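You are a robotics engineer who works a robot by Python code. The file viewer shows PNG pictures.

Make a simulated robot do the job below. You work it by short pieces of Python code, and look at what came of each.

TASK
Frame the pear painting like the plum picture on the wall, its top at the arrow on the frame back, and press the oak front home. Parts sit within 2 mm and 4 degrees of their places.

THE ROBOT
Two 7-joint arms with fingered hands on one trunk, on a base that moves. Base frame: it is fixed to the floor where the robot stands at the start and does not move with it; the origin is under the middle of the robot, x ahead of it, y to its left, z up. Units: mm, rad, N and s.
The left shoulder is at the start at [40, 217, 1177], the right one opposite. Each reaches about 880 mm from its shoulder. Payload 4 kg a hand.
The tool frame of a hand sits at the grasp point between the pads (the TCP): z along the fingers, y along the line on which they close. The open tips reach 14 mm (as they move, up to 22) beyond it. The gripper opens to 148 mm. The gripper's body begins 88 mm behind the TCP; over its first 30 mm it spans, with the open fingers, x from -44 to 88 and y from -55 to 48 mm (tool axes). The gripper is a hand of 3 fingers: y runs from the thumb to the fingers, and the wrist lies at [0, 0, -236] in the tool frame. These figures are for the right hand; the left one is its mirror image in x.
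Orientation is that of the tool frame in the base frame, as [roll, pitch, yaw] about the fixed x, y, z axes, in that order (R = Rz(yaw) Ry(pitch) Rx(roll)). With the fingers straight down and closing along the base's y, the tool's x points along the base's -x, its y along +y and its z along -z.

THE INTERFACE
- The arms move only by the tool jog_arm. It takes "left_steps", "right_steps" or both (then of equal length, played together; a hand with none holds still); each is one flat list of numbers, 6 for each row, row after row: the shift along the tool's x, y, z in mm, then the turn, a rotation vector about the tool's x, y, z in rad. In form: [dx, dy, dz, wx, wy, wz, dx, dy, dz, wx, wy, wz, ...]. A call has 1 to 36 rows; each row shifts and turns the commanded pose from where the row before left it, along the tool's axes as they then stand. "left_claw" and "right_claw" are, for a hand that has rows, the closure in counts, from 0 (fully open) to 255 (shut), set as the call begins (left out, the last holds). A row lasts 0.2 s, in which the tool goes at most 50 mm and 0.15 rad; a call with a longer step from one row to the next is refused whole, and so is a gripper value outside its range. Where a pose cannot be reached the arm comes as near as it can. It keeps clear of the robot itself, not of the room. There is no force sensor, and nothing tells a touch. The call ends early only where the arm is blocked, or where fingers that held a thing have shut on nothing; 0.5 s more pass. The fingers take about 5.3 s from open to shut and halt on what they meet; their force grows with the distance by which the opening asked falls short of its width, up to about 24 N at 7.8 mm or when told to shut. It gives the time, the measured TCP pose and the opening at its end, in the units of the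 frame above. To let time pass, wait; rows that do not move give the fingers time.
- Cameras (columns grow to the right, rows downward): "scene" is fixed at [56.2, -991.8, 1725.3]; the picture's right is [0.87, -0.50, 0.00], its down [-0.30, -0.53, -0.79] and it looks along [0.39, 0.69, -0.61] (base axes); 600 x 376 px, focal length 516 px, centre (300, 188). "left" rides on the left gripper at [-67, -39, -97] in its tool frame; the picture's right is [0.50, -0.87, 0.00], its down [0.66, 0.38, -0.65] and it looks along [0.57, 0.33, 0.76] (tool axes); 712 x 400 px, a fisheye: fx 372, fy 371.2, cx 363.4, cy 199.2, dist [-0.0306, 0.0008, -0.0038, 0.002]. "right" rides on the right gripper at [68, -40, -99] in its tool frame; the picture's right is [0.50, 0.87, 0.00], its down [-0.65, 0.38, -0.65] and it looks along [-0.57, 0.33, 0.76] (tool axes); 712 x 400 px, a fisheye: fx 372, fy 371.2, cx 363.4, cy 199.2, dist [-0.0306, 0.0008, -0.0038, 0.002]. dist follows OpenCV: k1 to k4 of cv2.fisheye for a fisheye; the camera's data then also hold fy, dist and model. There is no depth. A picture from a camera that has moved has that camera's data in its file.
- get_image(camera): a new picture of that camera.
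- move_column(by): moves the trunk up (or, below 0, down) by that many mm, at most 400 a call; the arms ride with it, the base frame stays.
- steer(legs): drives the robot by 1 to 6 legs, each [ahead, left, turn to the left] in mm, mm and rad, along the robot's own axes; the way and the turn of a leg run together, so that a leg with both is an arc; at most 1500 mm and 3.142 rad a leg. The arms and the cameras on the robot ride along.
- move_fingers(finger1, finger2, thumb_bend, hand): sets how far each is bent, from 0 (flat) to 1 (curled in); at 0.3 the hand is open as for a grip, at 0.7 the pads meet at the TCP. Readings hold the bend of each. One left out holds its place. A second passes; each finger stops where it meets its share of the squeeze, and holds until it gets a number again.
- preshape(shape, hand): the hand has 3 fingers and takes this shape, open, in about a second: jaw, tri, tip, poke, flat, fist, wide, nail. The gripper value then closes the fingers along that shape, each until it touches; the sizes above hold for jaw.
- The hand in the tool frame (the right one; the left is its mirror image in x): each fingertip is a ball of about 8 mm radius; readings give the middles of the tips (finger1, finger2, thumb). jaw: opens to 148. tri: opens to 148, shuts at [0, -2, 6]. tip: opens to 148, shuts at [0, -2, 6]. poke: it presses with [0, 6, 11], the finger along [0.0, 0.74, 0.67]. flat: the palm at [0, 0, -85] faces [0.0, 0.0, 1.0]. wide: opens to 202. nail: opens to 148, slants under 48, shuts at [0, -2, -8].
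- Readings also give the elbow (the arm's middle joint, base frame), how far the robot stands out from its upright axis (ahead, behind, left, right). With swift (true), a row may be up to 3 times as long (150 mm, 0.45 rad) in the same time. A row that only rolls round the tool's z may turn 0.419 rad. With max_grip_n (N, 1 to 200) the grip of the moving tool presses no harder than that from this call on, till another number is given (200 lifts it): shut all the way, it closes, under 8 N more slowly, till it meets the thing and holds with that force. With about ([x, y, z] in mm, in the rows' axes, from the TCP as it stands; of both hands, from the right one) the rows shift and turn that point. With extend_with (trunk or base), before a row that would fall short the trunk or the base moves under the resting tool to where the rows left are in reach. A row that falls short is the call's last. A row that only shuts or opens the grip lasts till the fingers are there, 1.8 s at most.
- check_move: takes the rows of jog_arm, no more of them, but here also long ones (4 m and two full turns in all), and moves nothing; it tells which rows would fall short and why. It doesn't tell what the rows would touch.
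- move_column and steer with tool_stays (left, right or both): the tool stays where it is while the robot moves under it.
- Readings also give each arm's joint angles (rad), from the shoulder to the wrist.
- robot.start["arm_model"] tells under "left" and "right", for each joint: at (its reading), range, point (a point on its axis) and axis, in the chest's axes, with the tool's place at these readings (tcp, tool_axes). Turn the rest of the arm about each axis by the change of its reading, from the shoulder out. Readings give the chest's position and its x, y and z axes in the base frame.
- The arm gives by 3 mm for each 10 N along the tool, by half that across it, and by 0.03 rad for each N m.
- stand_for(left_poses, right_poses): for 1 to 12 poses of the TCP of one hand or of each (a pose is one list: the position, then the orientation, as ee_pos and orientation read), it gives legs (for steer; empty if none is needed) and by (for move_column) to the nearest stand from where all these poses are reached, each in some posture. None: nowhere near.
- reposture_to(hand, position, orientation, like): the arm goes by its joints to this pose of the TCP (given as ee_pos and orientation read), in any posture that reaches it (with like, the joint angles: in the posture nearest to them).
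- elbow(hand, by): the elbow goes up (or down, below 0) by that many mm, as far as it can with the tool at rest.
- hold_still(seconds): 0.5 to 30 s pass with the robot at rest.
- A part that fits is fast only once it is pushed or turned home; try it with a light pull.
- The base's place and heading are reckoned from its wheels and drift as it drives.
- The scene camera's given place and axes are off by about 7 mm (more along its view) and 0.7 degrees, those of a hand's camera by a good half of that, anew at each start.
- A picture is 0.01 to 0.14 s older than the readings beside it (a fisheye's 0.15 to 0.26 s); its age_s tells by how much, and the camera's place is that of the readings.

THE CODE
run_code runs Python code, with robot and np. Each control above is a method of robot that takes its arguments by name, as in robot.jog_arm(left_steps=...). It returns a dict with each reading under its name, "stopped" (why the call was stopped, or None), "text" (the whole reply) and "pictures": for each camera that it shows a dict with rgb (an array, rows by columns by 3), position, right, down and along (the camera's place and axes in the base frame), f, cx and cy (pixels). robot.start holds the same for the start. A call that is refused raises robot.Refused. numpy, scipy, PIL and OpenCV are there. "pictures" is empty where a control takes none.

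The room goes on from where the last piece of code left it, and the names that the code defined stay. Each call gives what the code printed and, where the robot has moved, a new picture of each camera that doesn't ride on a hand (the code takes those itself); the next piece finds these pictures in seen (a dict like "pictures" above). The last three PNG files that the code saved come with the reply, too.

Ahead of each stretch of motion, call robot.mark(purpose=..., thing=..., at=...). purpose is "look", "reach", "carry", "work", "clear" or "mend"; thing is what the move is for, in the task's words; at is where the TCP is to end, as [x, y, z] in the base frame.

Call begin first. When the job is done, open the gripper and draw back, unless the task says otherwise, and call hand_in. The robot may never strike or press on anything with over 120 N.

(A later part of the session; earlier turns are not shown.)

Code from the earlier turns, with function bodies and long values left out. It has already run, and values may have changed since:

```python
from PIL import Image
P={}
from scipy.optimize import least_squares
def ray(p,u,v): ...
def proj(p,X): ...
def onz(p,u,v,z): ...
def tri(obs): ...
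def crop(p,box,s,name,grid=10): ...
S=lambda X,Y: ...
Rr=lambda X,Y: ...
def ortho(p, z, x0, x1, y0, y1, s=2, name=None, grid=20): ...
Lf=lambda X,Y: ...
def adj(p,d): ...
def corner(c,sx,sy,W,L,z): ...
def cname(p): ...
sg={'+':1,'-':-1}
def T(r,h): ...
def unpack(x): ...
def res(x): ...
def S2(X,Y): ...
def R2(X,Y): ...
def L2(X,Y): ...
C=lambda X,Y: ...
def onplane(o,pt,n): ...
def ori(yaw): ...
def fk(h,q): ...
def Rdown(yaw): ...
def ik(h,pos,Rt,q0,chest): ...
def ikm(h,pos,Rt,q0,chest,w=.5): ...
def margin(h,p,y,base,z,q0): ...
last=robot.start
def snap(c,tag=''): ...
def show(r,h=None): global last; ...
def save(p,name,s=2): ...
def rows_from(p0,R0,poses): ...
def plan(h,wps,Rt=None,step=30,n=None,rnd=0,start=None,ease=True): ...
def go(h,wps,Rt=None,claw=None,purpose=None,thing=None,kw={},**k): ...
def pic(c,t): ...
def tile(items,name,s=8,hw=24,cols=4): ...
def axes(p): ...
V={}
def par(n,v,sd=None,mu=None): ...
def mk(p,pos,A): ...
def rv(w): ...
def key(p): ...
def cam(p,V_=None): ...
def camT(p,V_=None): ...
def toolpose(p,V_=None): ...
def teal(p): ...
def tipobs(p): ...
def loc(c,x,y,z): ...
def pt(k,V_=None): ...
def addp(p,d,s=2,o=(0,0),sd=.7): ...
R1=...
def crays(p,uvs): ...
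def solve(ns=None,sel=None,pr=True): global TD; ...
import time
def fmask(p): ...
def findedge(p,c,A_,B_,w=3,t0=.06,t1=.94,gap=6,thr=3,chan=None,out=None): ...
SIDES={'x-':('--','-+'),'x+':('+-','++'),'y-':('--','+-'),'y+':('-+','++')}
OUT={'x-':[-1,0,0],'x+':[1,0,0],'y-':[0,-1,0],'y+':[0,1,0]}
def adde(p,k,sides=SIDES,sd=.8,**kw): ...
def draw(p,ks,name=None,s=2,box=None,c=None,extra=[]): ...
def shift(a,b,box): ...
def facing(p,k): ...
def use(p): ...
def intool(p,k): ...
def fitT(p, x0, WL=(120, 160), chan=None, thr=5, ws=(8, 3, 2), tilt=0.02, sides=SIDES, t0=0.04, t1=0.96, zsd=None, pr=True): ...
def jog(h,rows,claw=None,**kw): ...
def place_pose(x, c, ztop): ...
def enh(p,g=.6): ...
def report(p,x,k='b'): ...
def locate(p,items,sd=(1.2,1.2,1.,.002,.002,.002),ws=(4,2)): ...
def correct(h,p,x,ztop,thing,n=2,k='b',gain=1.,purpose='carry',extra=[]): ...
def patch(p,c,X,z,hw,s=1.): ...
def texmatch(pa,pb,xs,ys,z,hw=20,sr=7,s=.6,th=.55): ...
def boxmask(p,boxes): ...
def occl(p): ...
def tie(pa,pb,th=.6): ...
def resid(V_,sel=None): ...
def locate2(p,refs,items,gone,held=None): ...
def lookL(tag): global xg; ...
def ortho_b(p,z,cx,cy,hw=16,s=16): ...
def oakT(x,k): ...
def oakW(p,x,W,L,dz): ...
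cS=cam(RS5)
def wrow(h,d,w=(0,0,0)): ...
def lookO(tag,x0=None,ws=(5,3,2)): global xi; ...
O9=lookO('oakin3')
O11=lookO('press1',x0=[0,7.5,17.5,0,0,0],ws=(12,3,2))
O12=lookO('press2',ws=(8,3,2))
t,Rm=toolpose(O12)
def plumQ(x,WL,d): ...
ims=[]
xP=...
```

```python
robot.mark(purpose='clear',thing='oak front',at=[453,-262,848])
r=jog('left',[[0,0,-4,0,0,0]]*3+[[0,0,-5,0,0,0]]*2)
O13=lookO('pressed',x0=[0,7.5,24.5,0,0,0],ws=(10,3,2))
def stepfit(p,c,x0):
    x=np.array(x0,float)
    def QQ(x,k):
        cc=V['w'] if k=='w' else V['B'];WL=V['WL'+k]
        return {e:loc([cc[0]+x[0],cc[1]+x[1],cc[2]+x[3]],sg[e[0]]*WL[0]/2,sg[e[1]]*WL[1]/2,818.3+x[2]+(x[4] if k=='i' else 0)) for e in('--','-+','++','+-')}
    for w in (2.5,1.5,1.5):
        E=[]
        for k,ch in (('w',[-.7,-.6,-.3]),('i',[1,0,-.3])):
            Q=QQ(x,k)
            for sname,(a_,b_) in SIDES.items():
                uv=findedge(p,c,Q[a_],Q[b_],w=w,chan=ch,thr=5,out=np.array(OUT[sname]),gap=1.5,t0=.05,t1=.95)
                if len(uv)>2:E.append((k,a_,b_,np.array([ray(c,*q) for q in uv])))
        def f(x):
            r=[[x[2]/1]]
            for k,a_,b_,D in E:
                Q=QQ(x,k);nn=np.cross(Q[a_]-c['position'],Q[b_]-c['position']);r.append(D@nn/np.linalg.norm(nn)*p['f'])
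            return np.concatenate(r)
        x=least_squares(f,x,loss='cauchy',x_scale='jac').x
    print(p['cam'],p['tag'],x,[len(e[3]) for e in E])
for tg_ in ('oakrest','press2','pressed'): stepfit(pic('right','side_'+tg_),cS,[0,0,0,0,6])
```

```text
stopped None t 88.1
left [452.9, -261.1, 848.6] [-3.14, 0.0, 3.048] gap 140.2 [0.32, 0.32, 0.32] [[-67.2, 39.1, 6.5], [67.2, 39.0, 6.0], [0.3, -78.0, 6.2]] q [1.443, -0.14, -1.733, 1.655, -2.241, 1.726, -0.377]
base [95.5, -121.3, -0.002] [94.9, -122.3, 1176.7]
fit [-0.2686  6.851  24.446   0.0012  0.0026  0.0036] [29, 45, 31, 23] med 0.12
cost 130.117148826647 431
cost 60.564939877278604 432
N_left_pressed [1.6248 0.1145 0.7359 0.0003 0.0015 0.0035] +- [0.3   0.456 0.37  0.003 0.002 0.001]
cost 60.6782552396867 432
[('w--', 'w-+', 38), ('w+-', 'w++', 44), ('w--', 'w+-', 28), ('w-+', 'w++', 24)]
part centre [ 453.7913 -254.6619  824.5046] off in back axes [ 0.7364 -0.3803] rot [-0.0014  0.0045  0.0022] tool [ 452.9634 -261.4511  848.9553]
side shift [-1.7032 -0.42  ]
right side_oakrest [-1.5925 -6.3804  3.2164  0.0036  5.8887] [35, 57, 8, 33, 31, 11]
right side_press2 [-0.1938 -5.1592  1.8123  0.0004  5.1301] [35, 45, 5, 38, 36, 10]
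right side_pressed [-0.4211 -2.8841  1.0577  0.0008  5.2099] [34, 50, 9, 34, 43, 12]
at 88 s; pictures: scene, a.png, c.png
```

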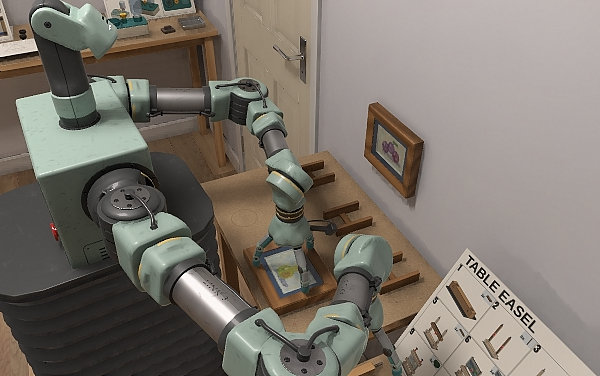

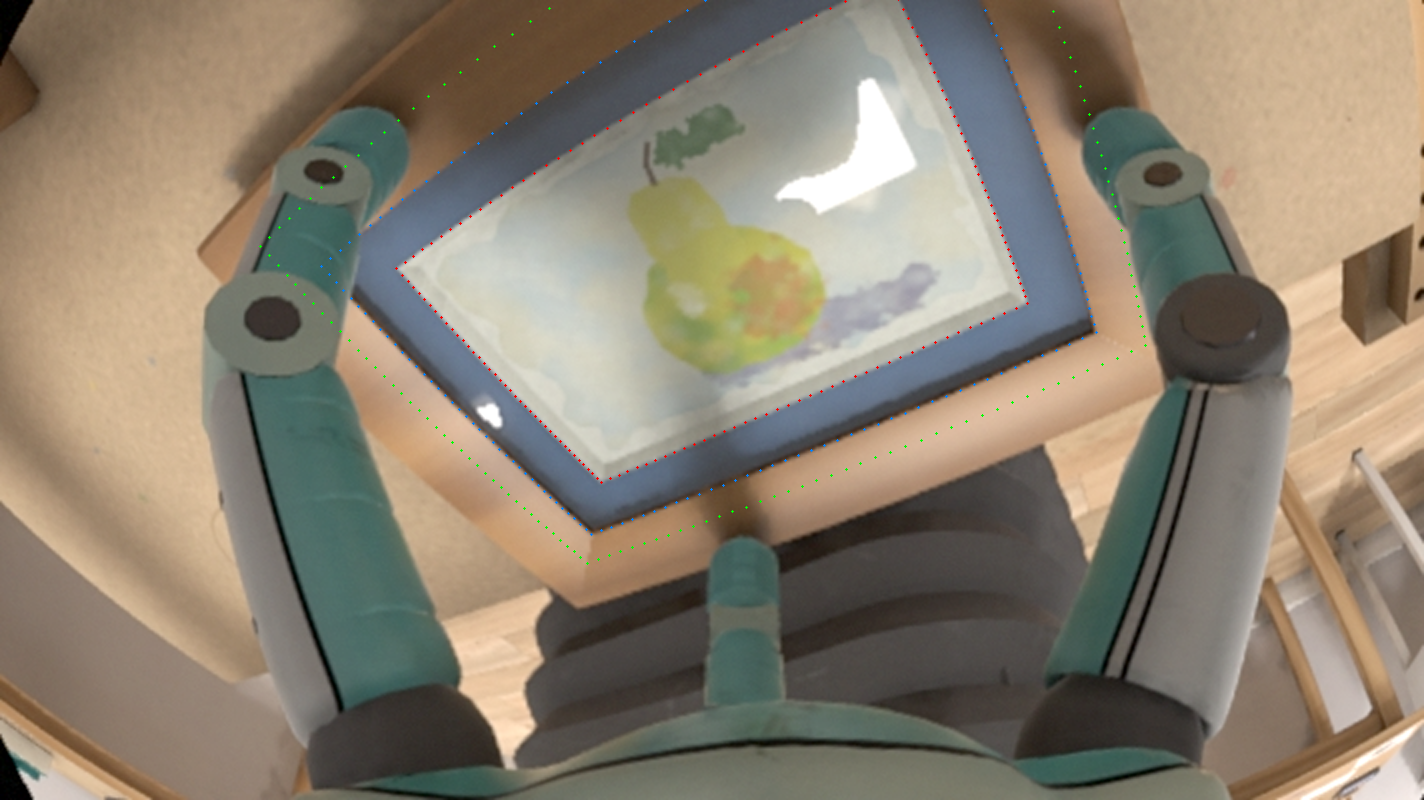

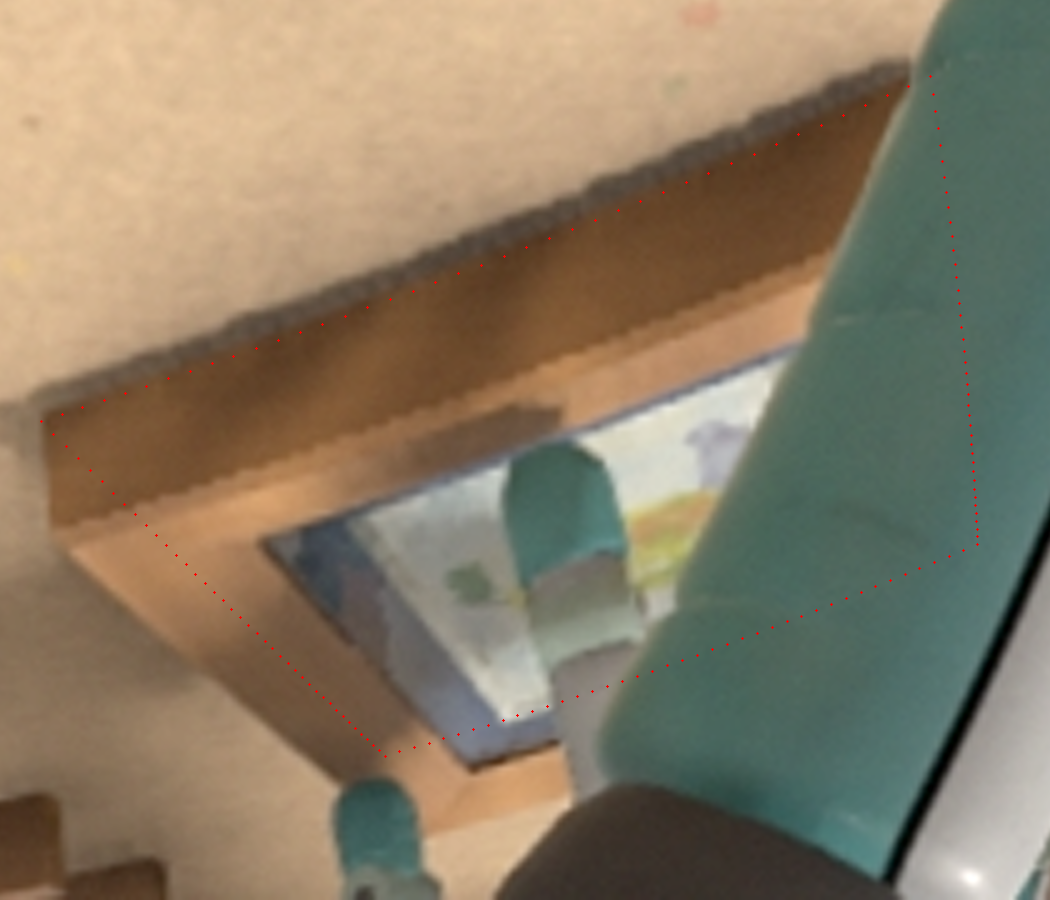

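```python
robot.mark(purpose='reach',thing='oak front',at=[453,-263,819])
dz=[.5]*3+[2.5]*5+[3.6,3.6,3.6,3,2.2]
r=jog('left',[[-.02,-.12,d,0,0,0] for d in dz],claw=0)
O14=lookO('regrip',x0=[0,8.4,-5.5,0,0,0],ws=(10,3,2))
```

```text
stopped None t 91.8
left [453.2, -262.5, 819.2] [3.141, -0.002, 3.052] gap 201.6 [0.05, 0.05, 0.0] [[-94.5, 55.1, -11.8], [95.5, 55.3, -12.7], [-0.6, -108.5, -13.4]] q [1.391, -0.148, -1.773, 1.611, -2.271, 1.681, -0.377]
base [95.5, -121.3, -0.002] [94.9, -122.3, 1176.7]
fit [ 0.7668  8.143  -4.5172  0.0018  0.0015  0.0045] [48, 49, 39, 34] med 0.12
cost 62.20704470948003 463
cost 62.1723879815528 459
N_left_regrip [ 1.7934 -0.1368  1.8081  0.0025  0.0015  0.0037] +- [0.172 0.332 0.325 0.002 0.002 0.001]
cost 62.229651446473525 459
[('w--', 'w-+', 42), ('w+-', 'w++', 55), ('w--', 'w+-', 32), ('w-+', 'w++', 26)]
part centre [ 453.8058 -254.6819  824.3437] off in back axes [ 0.7528 -0.3989] rot [-0.0011  0.0026  0.0026] tool [ 453.8589 -262.858   819.8215]
side shift [-0.3986 -0.2595]
at 92 s; pictures: scene, a.png, c.png
```

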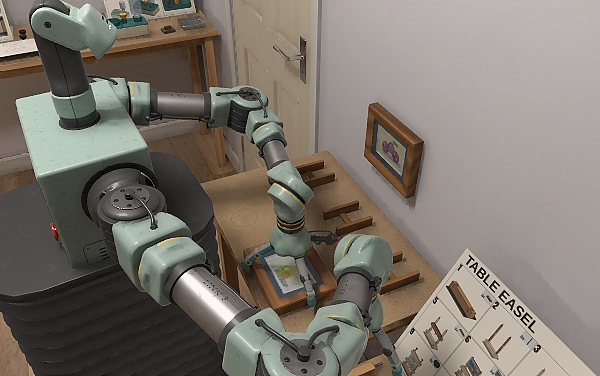

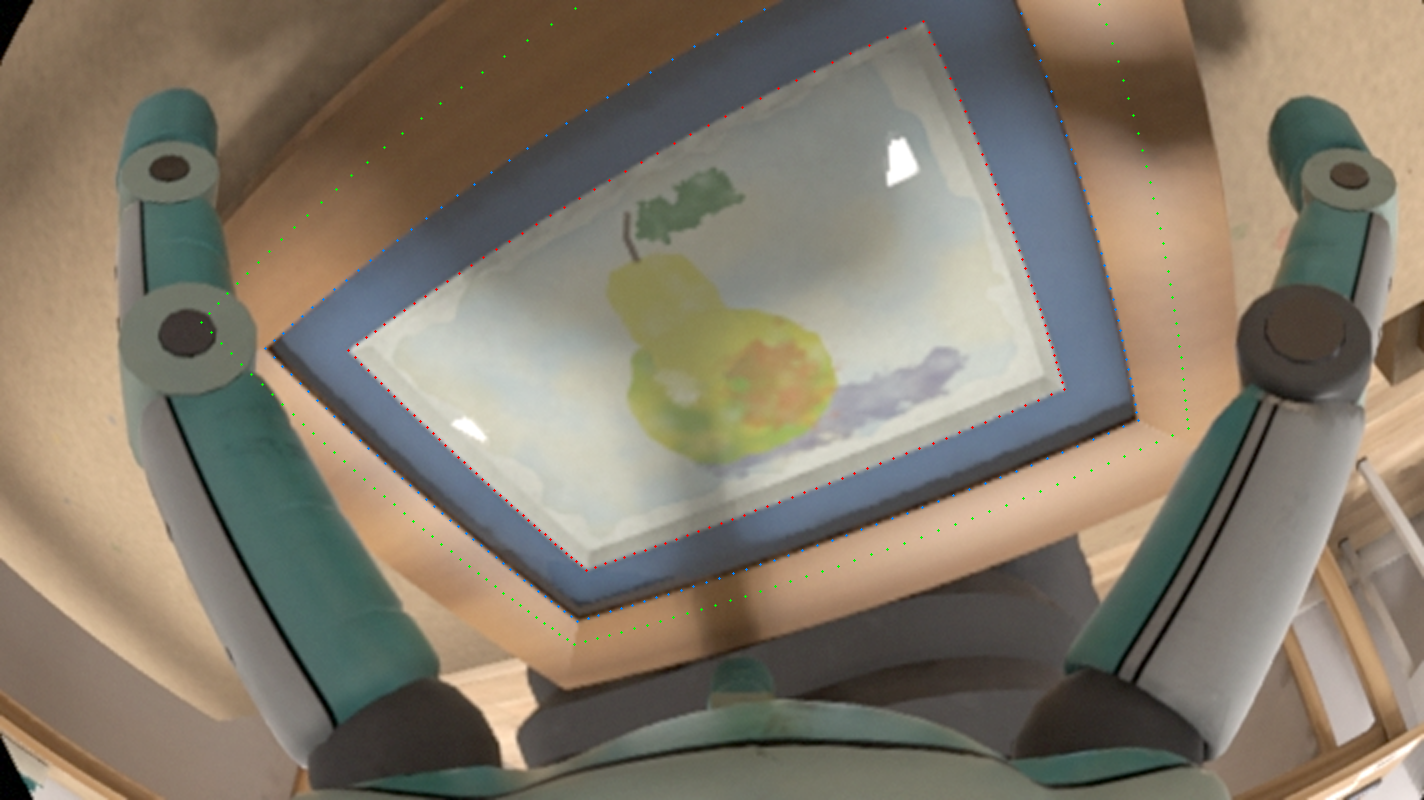

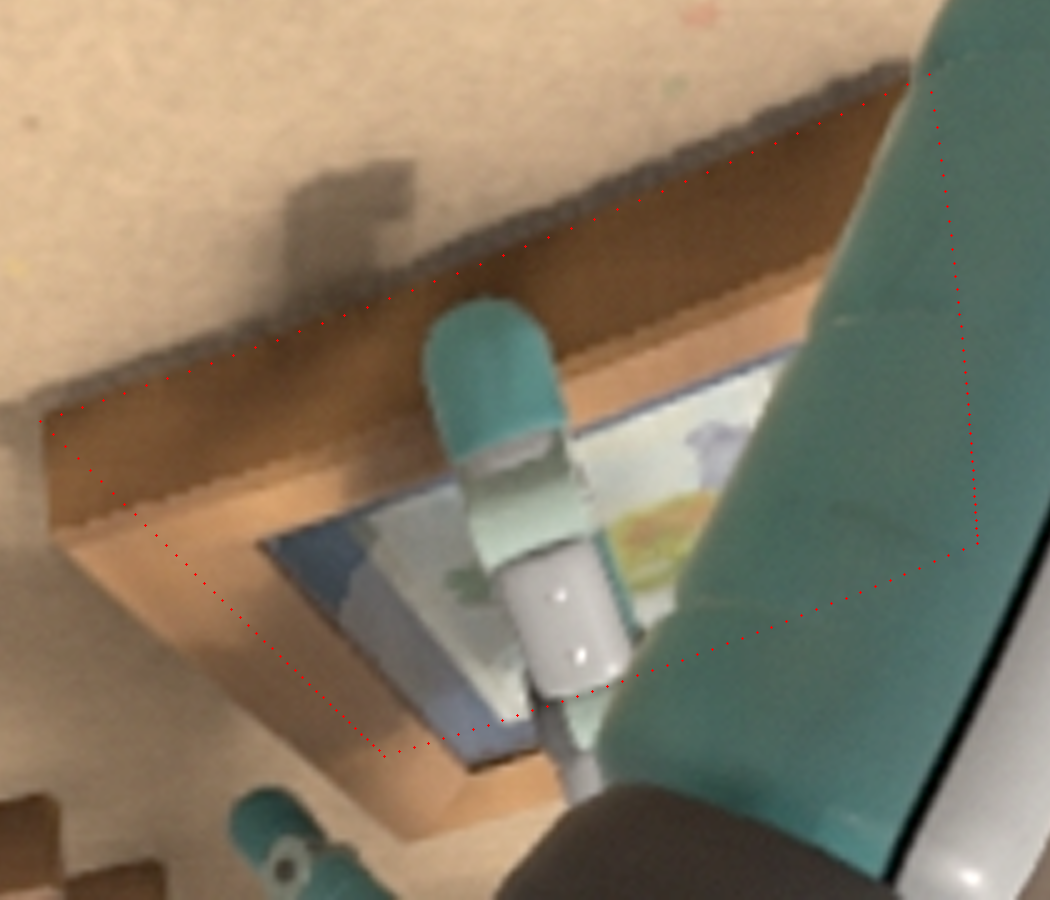

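```python
r=jog('left',[[.7,0,1,0,0,0]]+[[0]*6]*7,claw=255,max_grip_n=14)
robot.mark(purpose='work',thing='oak front',at=[453,-263,824.5])
r=jog('left',[[0,0,-1.4,0,0,0]]*4)
O15=lookO('pull',x0=[0,9,-3,0,0,0],ws=(10,3,2))
a_,b_=pic('right','side_regrip'),pic('right','side_pull')
print('table',shift(a_,b_,(300,190,420,250)),'oak',shift(a_,b_,(394,296,425,340)),'leaf',shift(a_,b_,(474,328,492,345)),'mat corner',shift(a_,b_,(484,354,497,368)))
tile([(enh(p,.8),(450,325)) for p in (a_,b_)],'b.png',6,64,2)
```

```text
stopped None t 93.4
left [452.5, -262.1, 819.5] [3.139, 0.0, 3.052] gap 184.0 [0.16, 0.16, 0.12] [[-86.1, 47.4, -6.4], [86.1, 47.9, -4.5], [0.8, -97.6, -4.1]] q [1.393, -0.152, -1.773, 1.611, -2.269, 1.682, -0.377]
base [95.5, -121.4, -0.002] [94.5, -122.5, 1176.7]
stopped None t 94.6
left [453.1, -263.4, 822.2] [3.138, 0.0, 3.051] gap 181.4 [0.16, 0.16, 0.15] [[-85.8, 47.5, -4.8], [86.1, 47.9, -4.5], [0.4, -95.3, -2.9]] q [1.4, -0.15, -1.772, 1.614, -2.264, 1.688, -0.377]
base [95.5, -121.3, -0.002] [95.0, -122.7, 1176.7]
fit [ 0.3604 11.17   -2.359   0.0068  0.0017  0.0022] [46, 48, 39, 31] med 0.12
cost 82.52585185675181 463
cost 62.47165257326651 462
N_left_pull [ 1.2404 -1.4891 -1.5468  0.0014 -0.      0.0018] +- [0.182 0.323 0.337 0.002 0.002 0.001]
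cost 62.50629427246233 462
[('w--', 'w-+', 41), ('w+-', 'w++', 53), ('w--', 'w+-', 32), ('w-+', 'w++', 26)]
part centre [ 453.8339 -254.615   824.3772] off in back axes [ 0.7744 -0.3295] rot [-0.0016  0.0034  0.0028] tool [ 453.1979 -265.761   821.9637]
side shift [-0.3616  0.0428]
table [0.0044 0.0772] oak [0.9432 1.6458] leaf [0.0903 0.2884] mat corner [0.3657 0.6817]
at 95 s; pictures: scene, a.png, c.png, b.png
```

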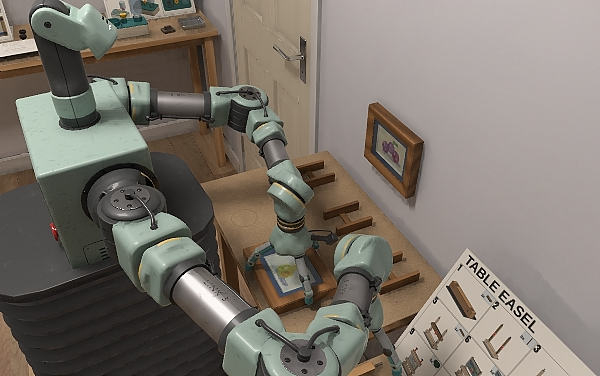

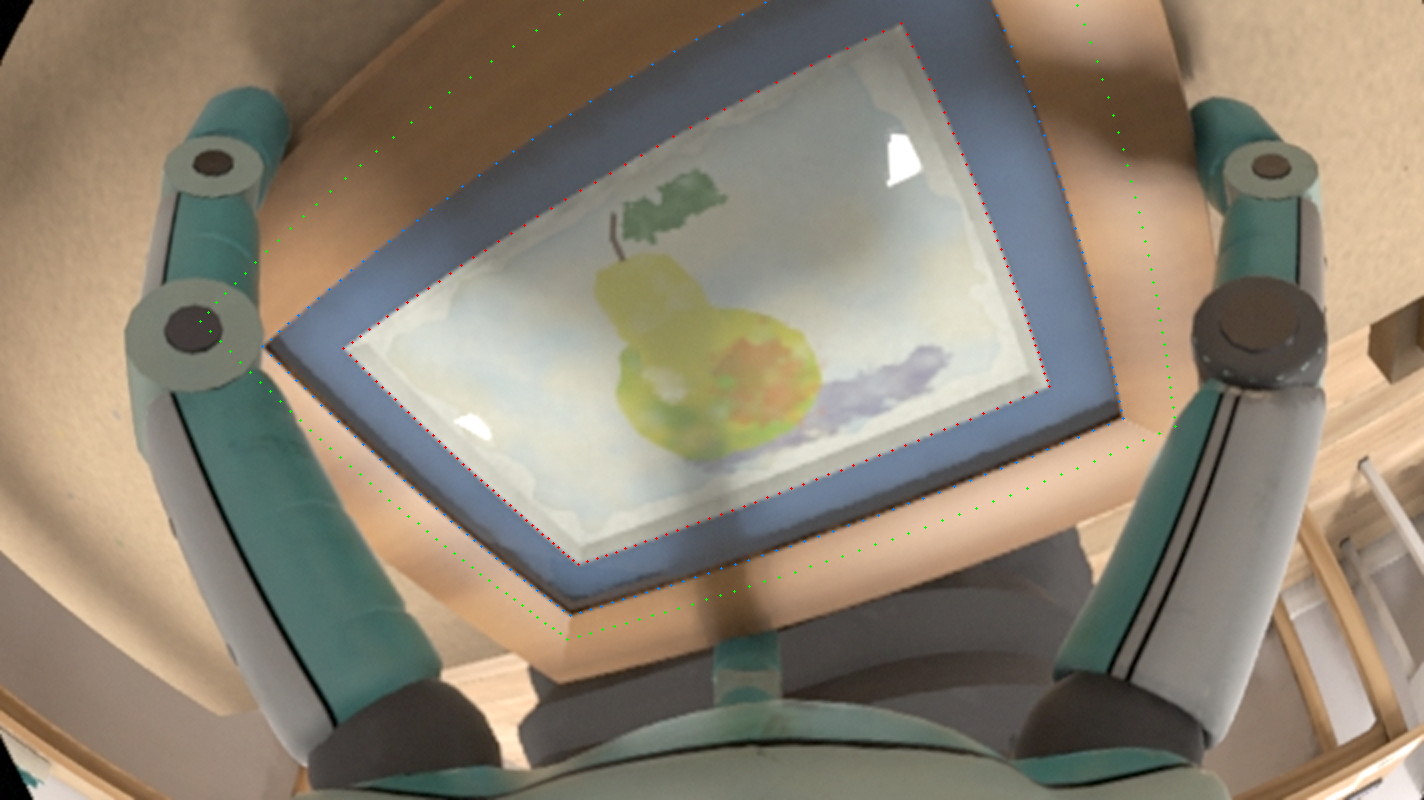

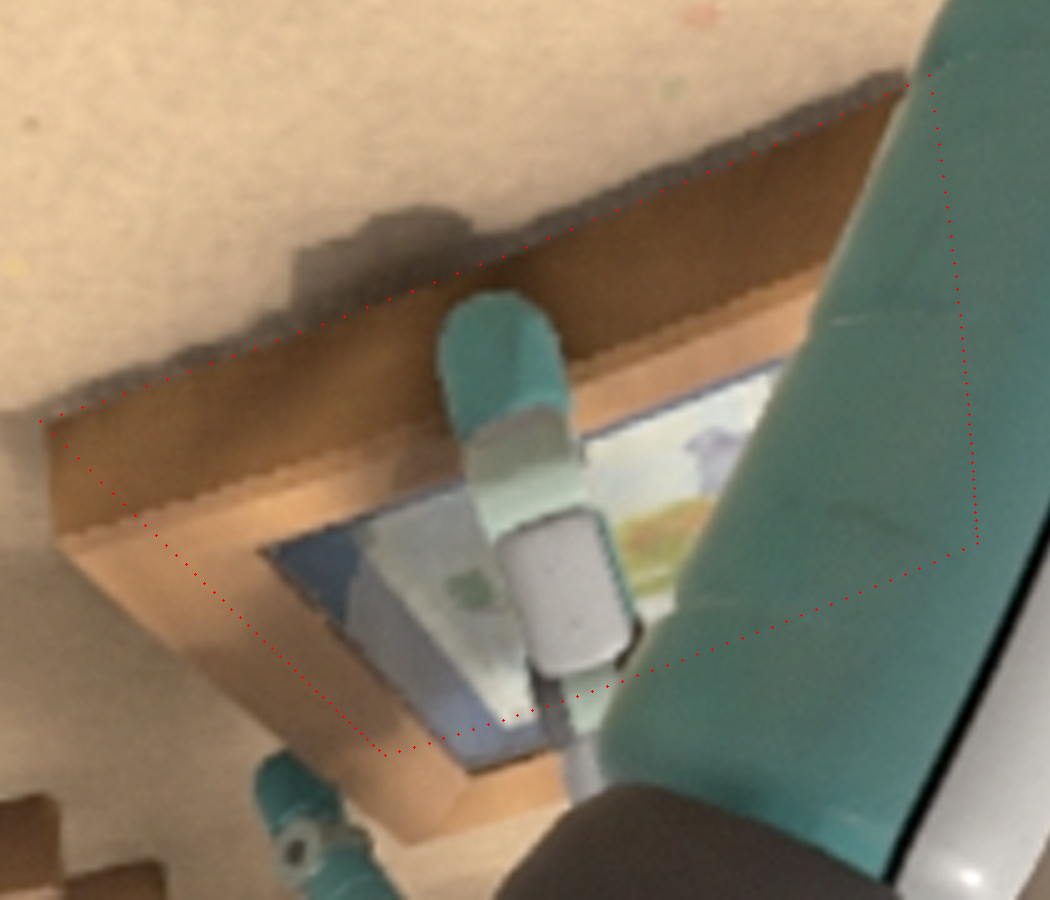

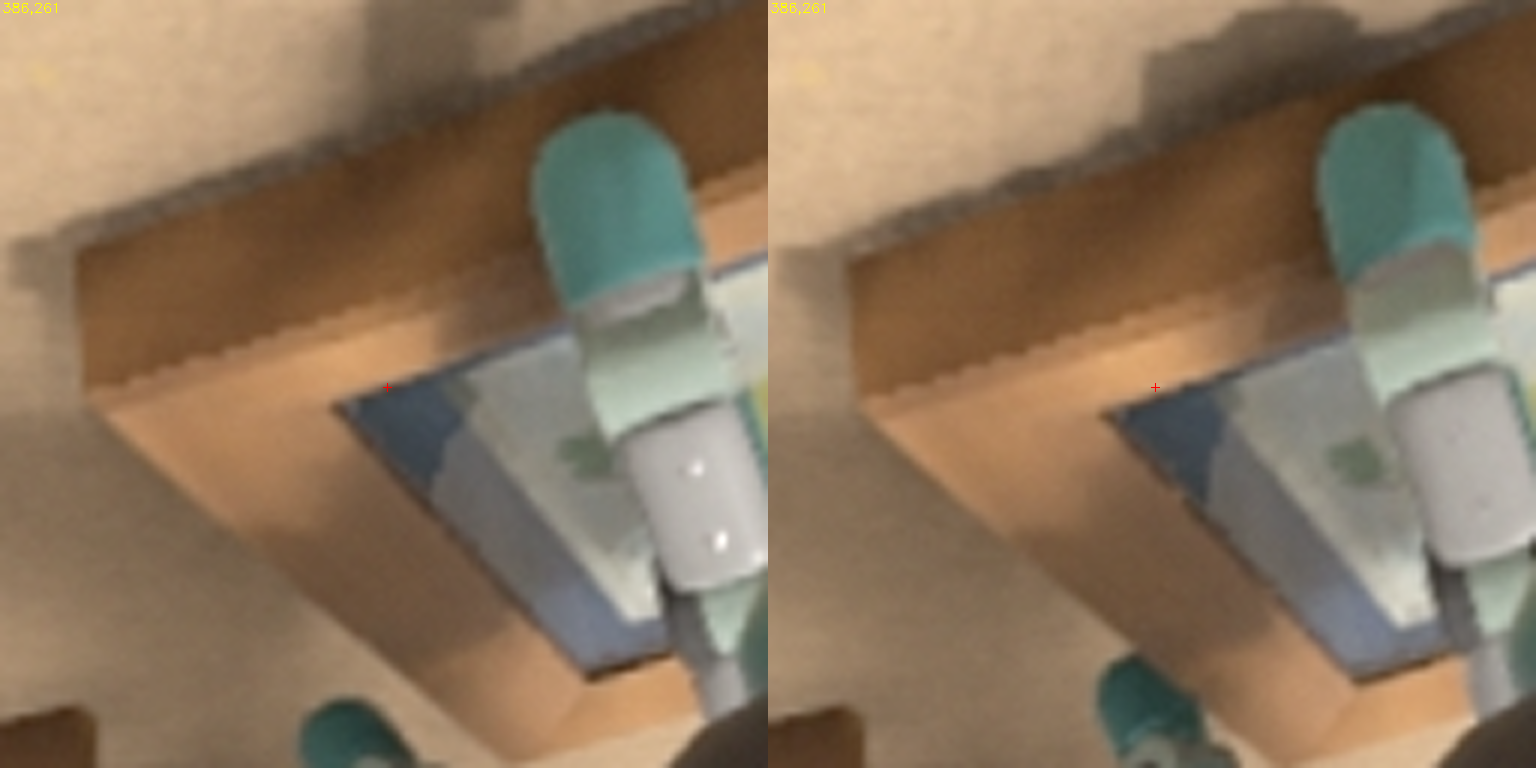

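```python
robot.mark(purpose='work',thing='oak front',at=[453,-263,826.5])
r=jog('left',[[0,0,-1.4,0,0,0]]*3)
O16=lookO('pull2',ws=(10,3,2))
b_=pic('right','side_pull2')
print('table',shift(a_,b_,(300,190,420,250)),'oak',shift(a_,b_,(394,296,425,340)))
tile([(enh(p,.8),(450,325)) for p in (a_,b_)],'b.png',6,64,2)
```

```text
stopped None t 95.7
left [454.1, -262.3, 827.2] [3.139, -0.002, 3.051] gap 180.7 [0.17, 0.17, 0.15] [[-84.8, 48.6, -3.8], [85.7, 47.7, -5.3], [0.1, -92.9, -2.0]] q [1.408, -0.148, -1.765, 1.62, -2.258, 1.693, -0.377]
base [95.5, -121.3, -0.002] [95.0, -122.4, 1176.7]
fit [ 0.3875 12.9197  0.6922  0.0299  0.0013  0.0023] [48, 48, 38, 31] med 0.12
cost 169.62658670508426 440
cost 74.5600553672551 467
N_left_pull2 [ 1.7036 -6.4662 -2.3797  0.0234 -0.0028  0.0015] +- [0.198 0.382 0.415 0.003 0.002 0.001]
cost 74.2390712297109 467
[('w--', 'w-+', 41), ('w+-', 'w++', 52), ('w--', 'w+-', 32), ('w-+', 'w++', 26)]
part centre [ 453.8739 -254.6785  824.5261] off in back axes [ 0.8202 -0.389 ] rot [-0.0041  0.0022  0.0037] tool [ 453.123  -267.5957  824.888 ]
side shift [-0.0428 -0.1157]
table [ 0.0867 -0.0077] oak [1.2477 5.3035]
at 96 s; pictures: scene, a.png, c.png, b.png
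```

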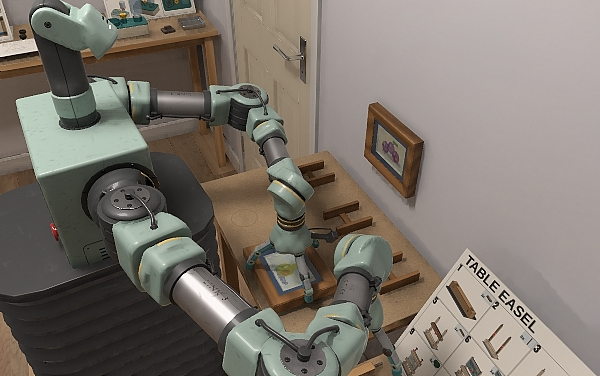

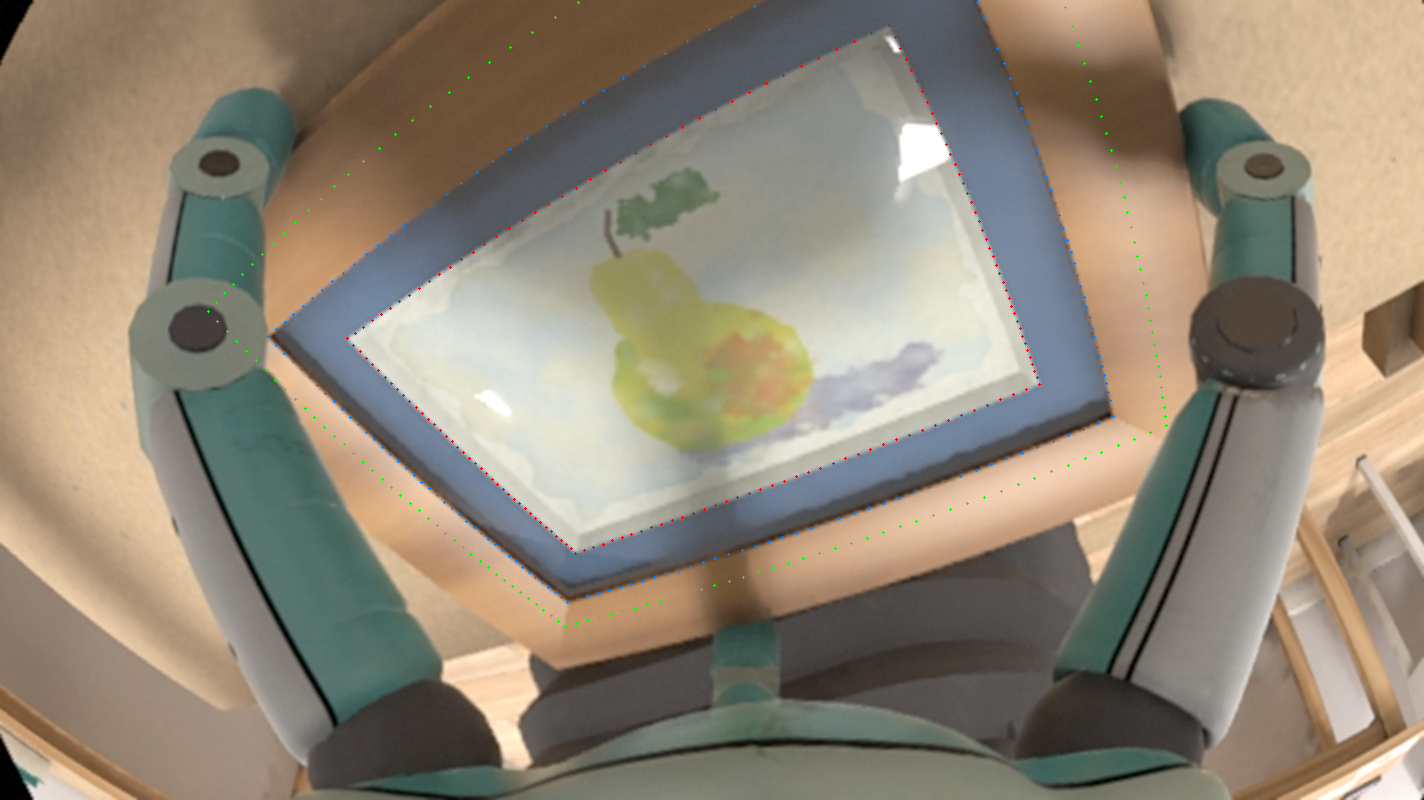

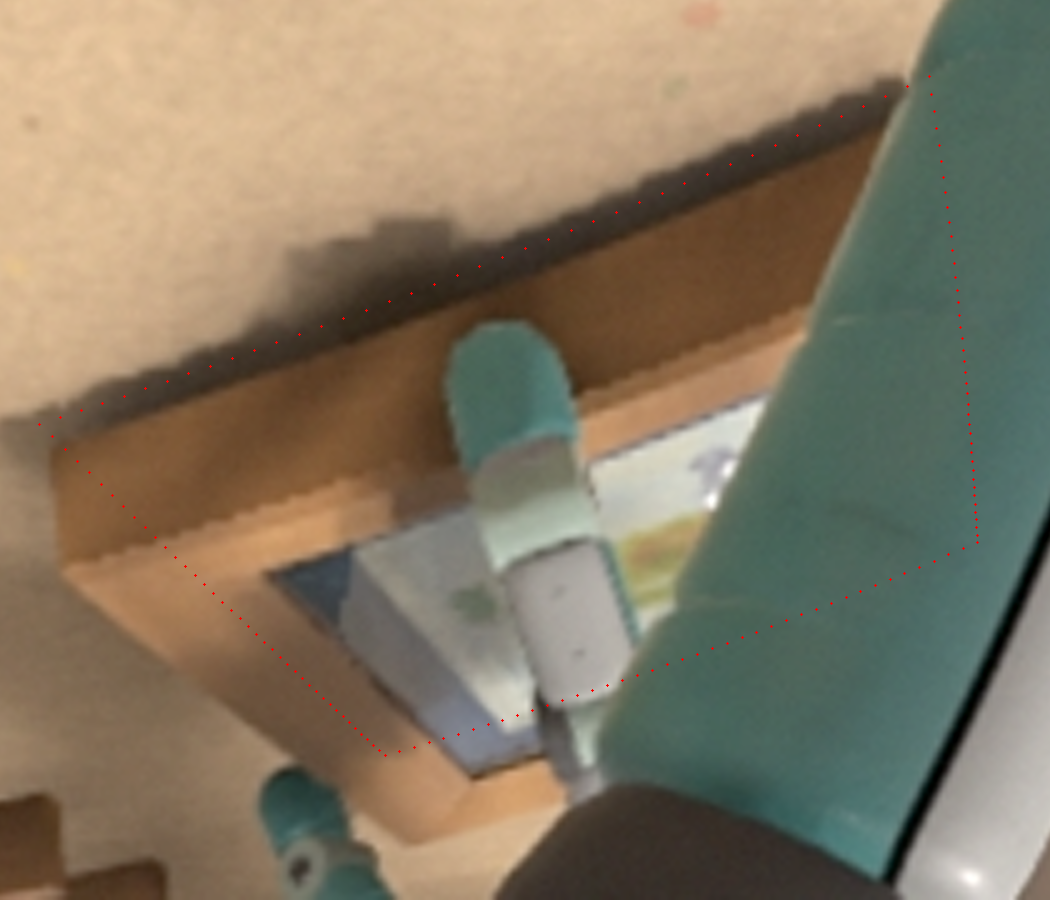

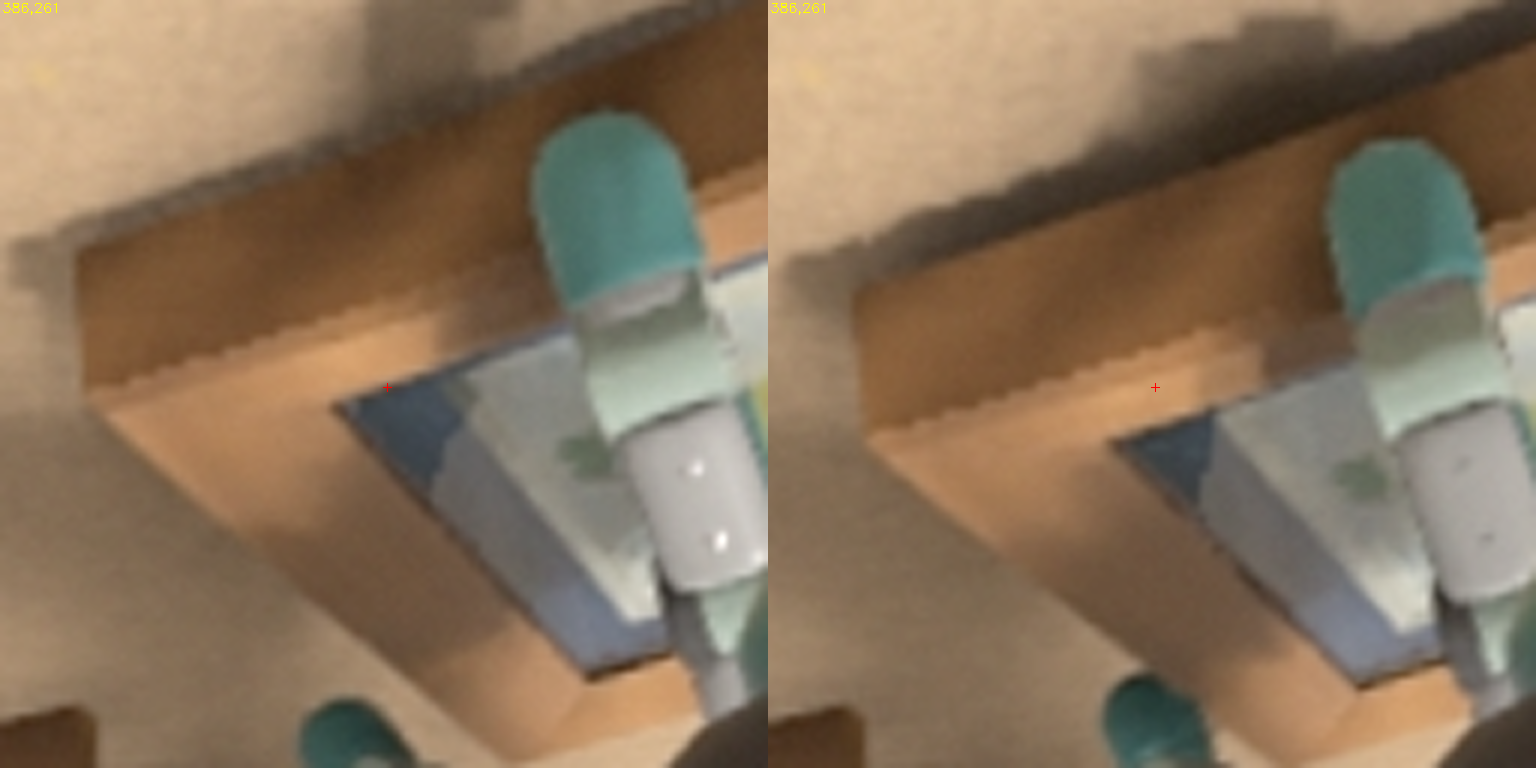

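```python
robot.mark(purpose='carry',thing='framed pear painting',at=[453,-263,821])
r=jog('left',[[0,0,2,0,0,0]]*4)
robot.mark(purpose='clear',thing='oak front',at=[470,-215,930])
r=jog('left',[[0]*6],claw=0)
O17=lookO('done',x0=[0.5,11,-3.5,0,0,0],ws=(10,3,2))
if last['left_finger_gap']>195:
    t0_,_=T(last,'left')
    r=go('left',[t0_+[0,0,35],[470,-215,930]],step=20,rnd=8)
    time.sleep(.5);F1=snap('left','final');save(F1,'a.png')
    crop(snap('scene','final'),(195,140,450,330),5,'b.png',grid=0);crop(enh(snap('right','final'),.8),(380,210,600,400),5,'c.png',grid=0)
```

```text
stopped None t 97.1
left [453.0, -264.3, 824.7] [3.135, -0.001, 3.052] gap 181.7 [0.17, 0.17, 0.14] [[-85.2, 48.2, -4.6], [85.7, 47.7, -5.3], [0.4, -94.7, -1.8]] q [1.407, -0.155, -1.772, 1.607, -2.257, 1.691, -0.382]
base [95.5, -121.4, -0.002] [95.9, -122.8, 1177.0]
stopped None t 98.4
left [452.8, -262.7, 820.0] [-3.139, 0.0, 3.05] gap 201.3 [0.04, 0.04, 0.0] [[-95.5, 55.3, -13.3], [96.0, 55.1, -12.2], [0.1, -108.3, -13.3]] q [1.396, -0.148, -1.775, 1.616, -2.267, 1.681, -0.374]
base [95.5, -121.3, -0.002] [94.7, -123.1, 1177.5]
fit [-0.3335 12.0904 -4.1758  0.0013  0.0027  0.0014] [49, 49, 39, 34] med 0.12
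cost 176.4080381289549 453
cost 74.95065754387443 477
N_left_done [ 0.6813 -3.5326  0.0954  0.0015 -0.0003  0.0025] +- [0.178 0.314 0.334 0.002 0.002 0.001]
cost 74.8209305664185 477
[('w--', 'w-+', 42), ('w+-', 'w++', 54), ('w--', 'w+-', 33), ('w-+', 'w++', 26)]
part centre [ 453.791  -254.639   824.3527] off in back axes [ 0.734  -0.3575] rot [-0.0012  0.0039  0.0029] tool [ 452.3713 -266.6516  820.1801]
side shift [-1.9061 -0.6312]
stopped None t 100.6
left [469.5, -214.1, 930.3] [-3.139, 0.0, 3.049] gap 201.1 [0.04, 0.04, 0.0] [[-95.5, 55.3, -13.3], [96.0, 55.1, -12.2], [0.8, -108.9, -13.9]] q [1.6, 0.002, -1.63, 1.791, -2.128, 1.817, -0.443]
base [95.5, -121.3, -0.002] [94.8, -122.9, 1177.0]
at 101 s; pictures: scene, a.png, b.png, c.png
```

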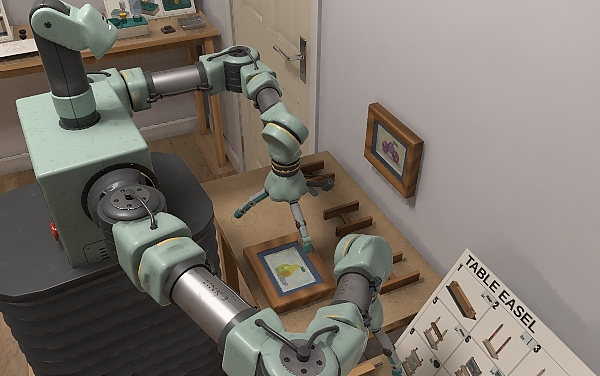

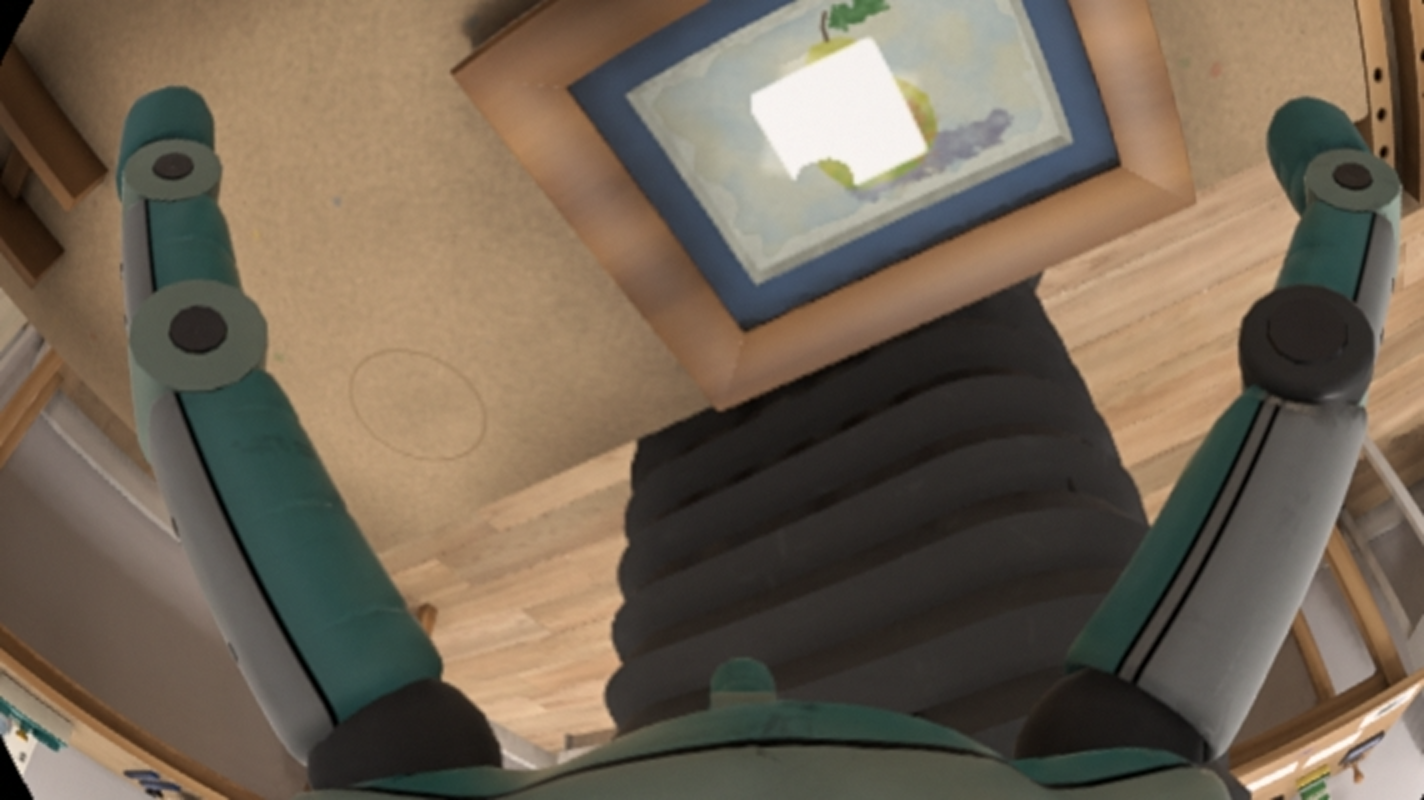

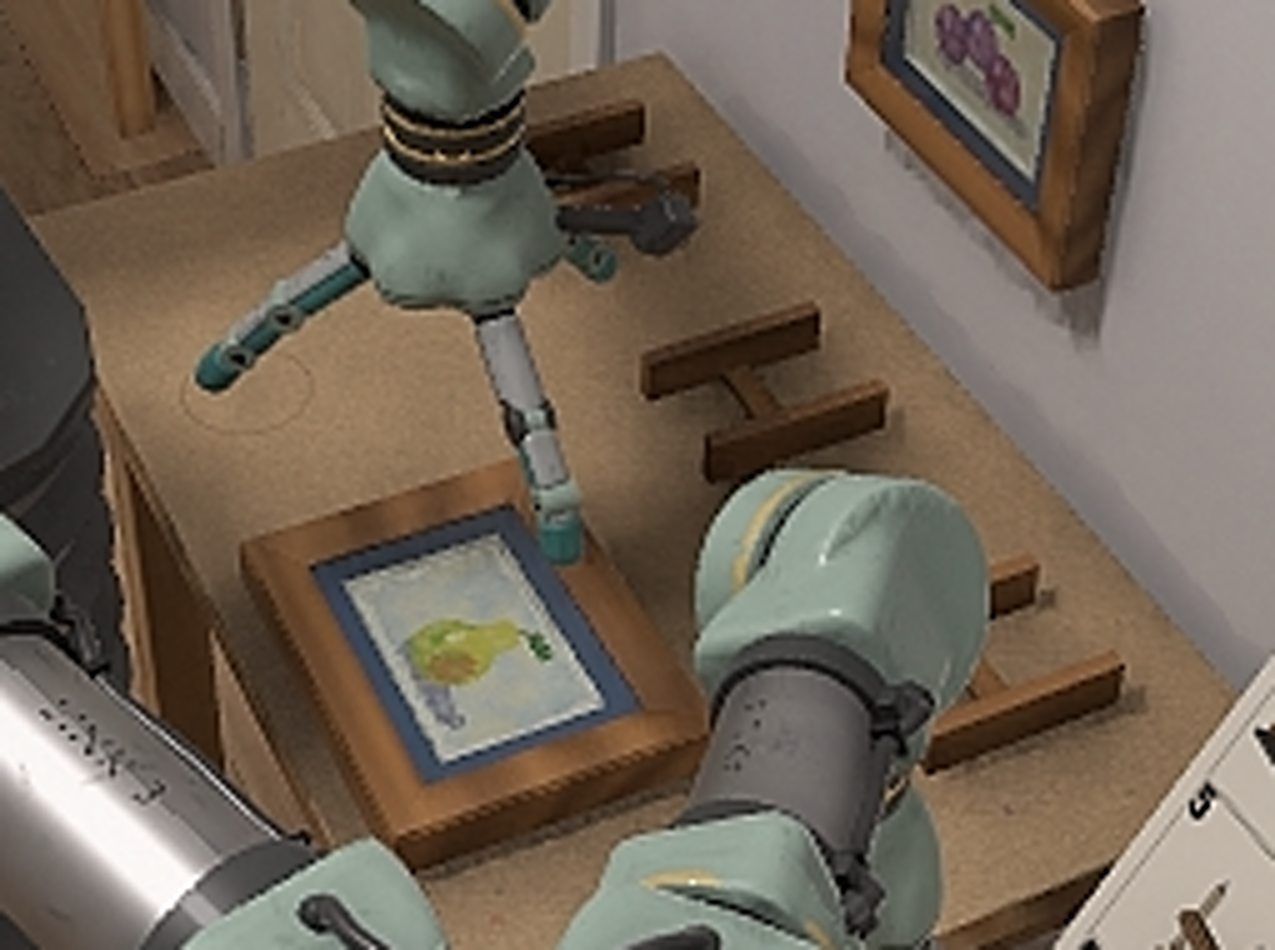

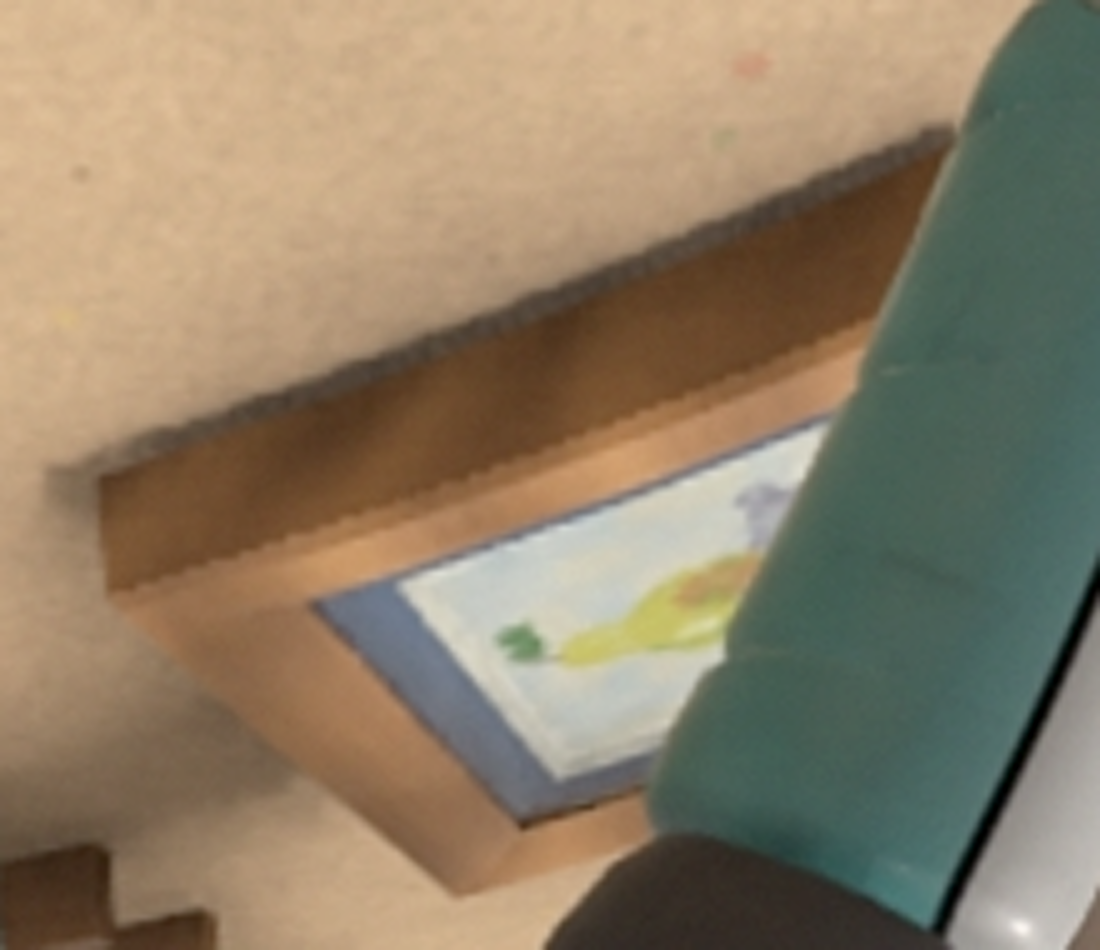

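Request:
hand_in()

```text
Handed in.
```

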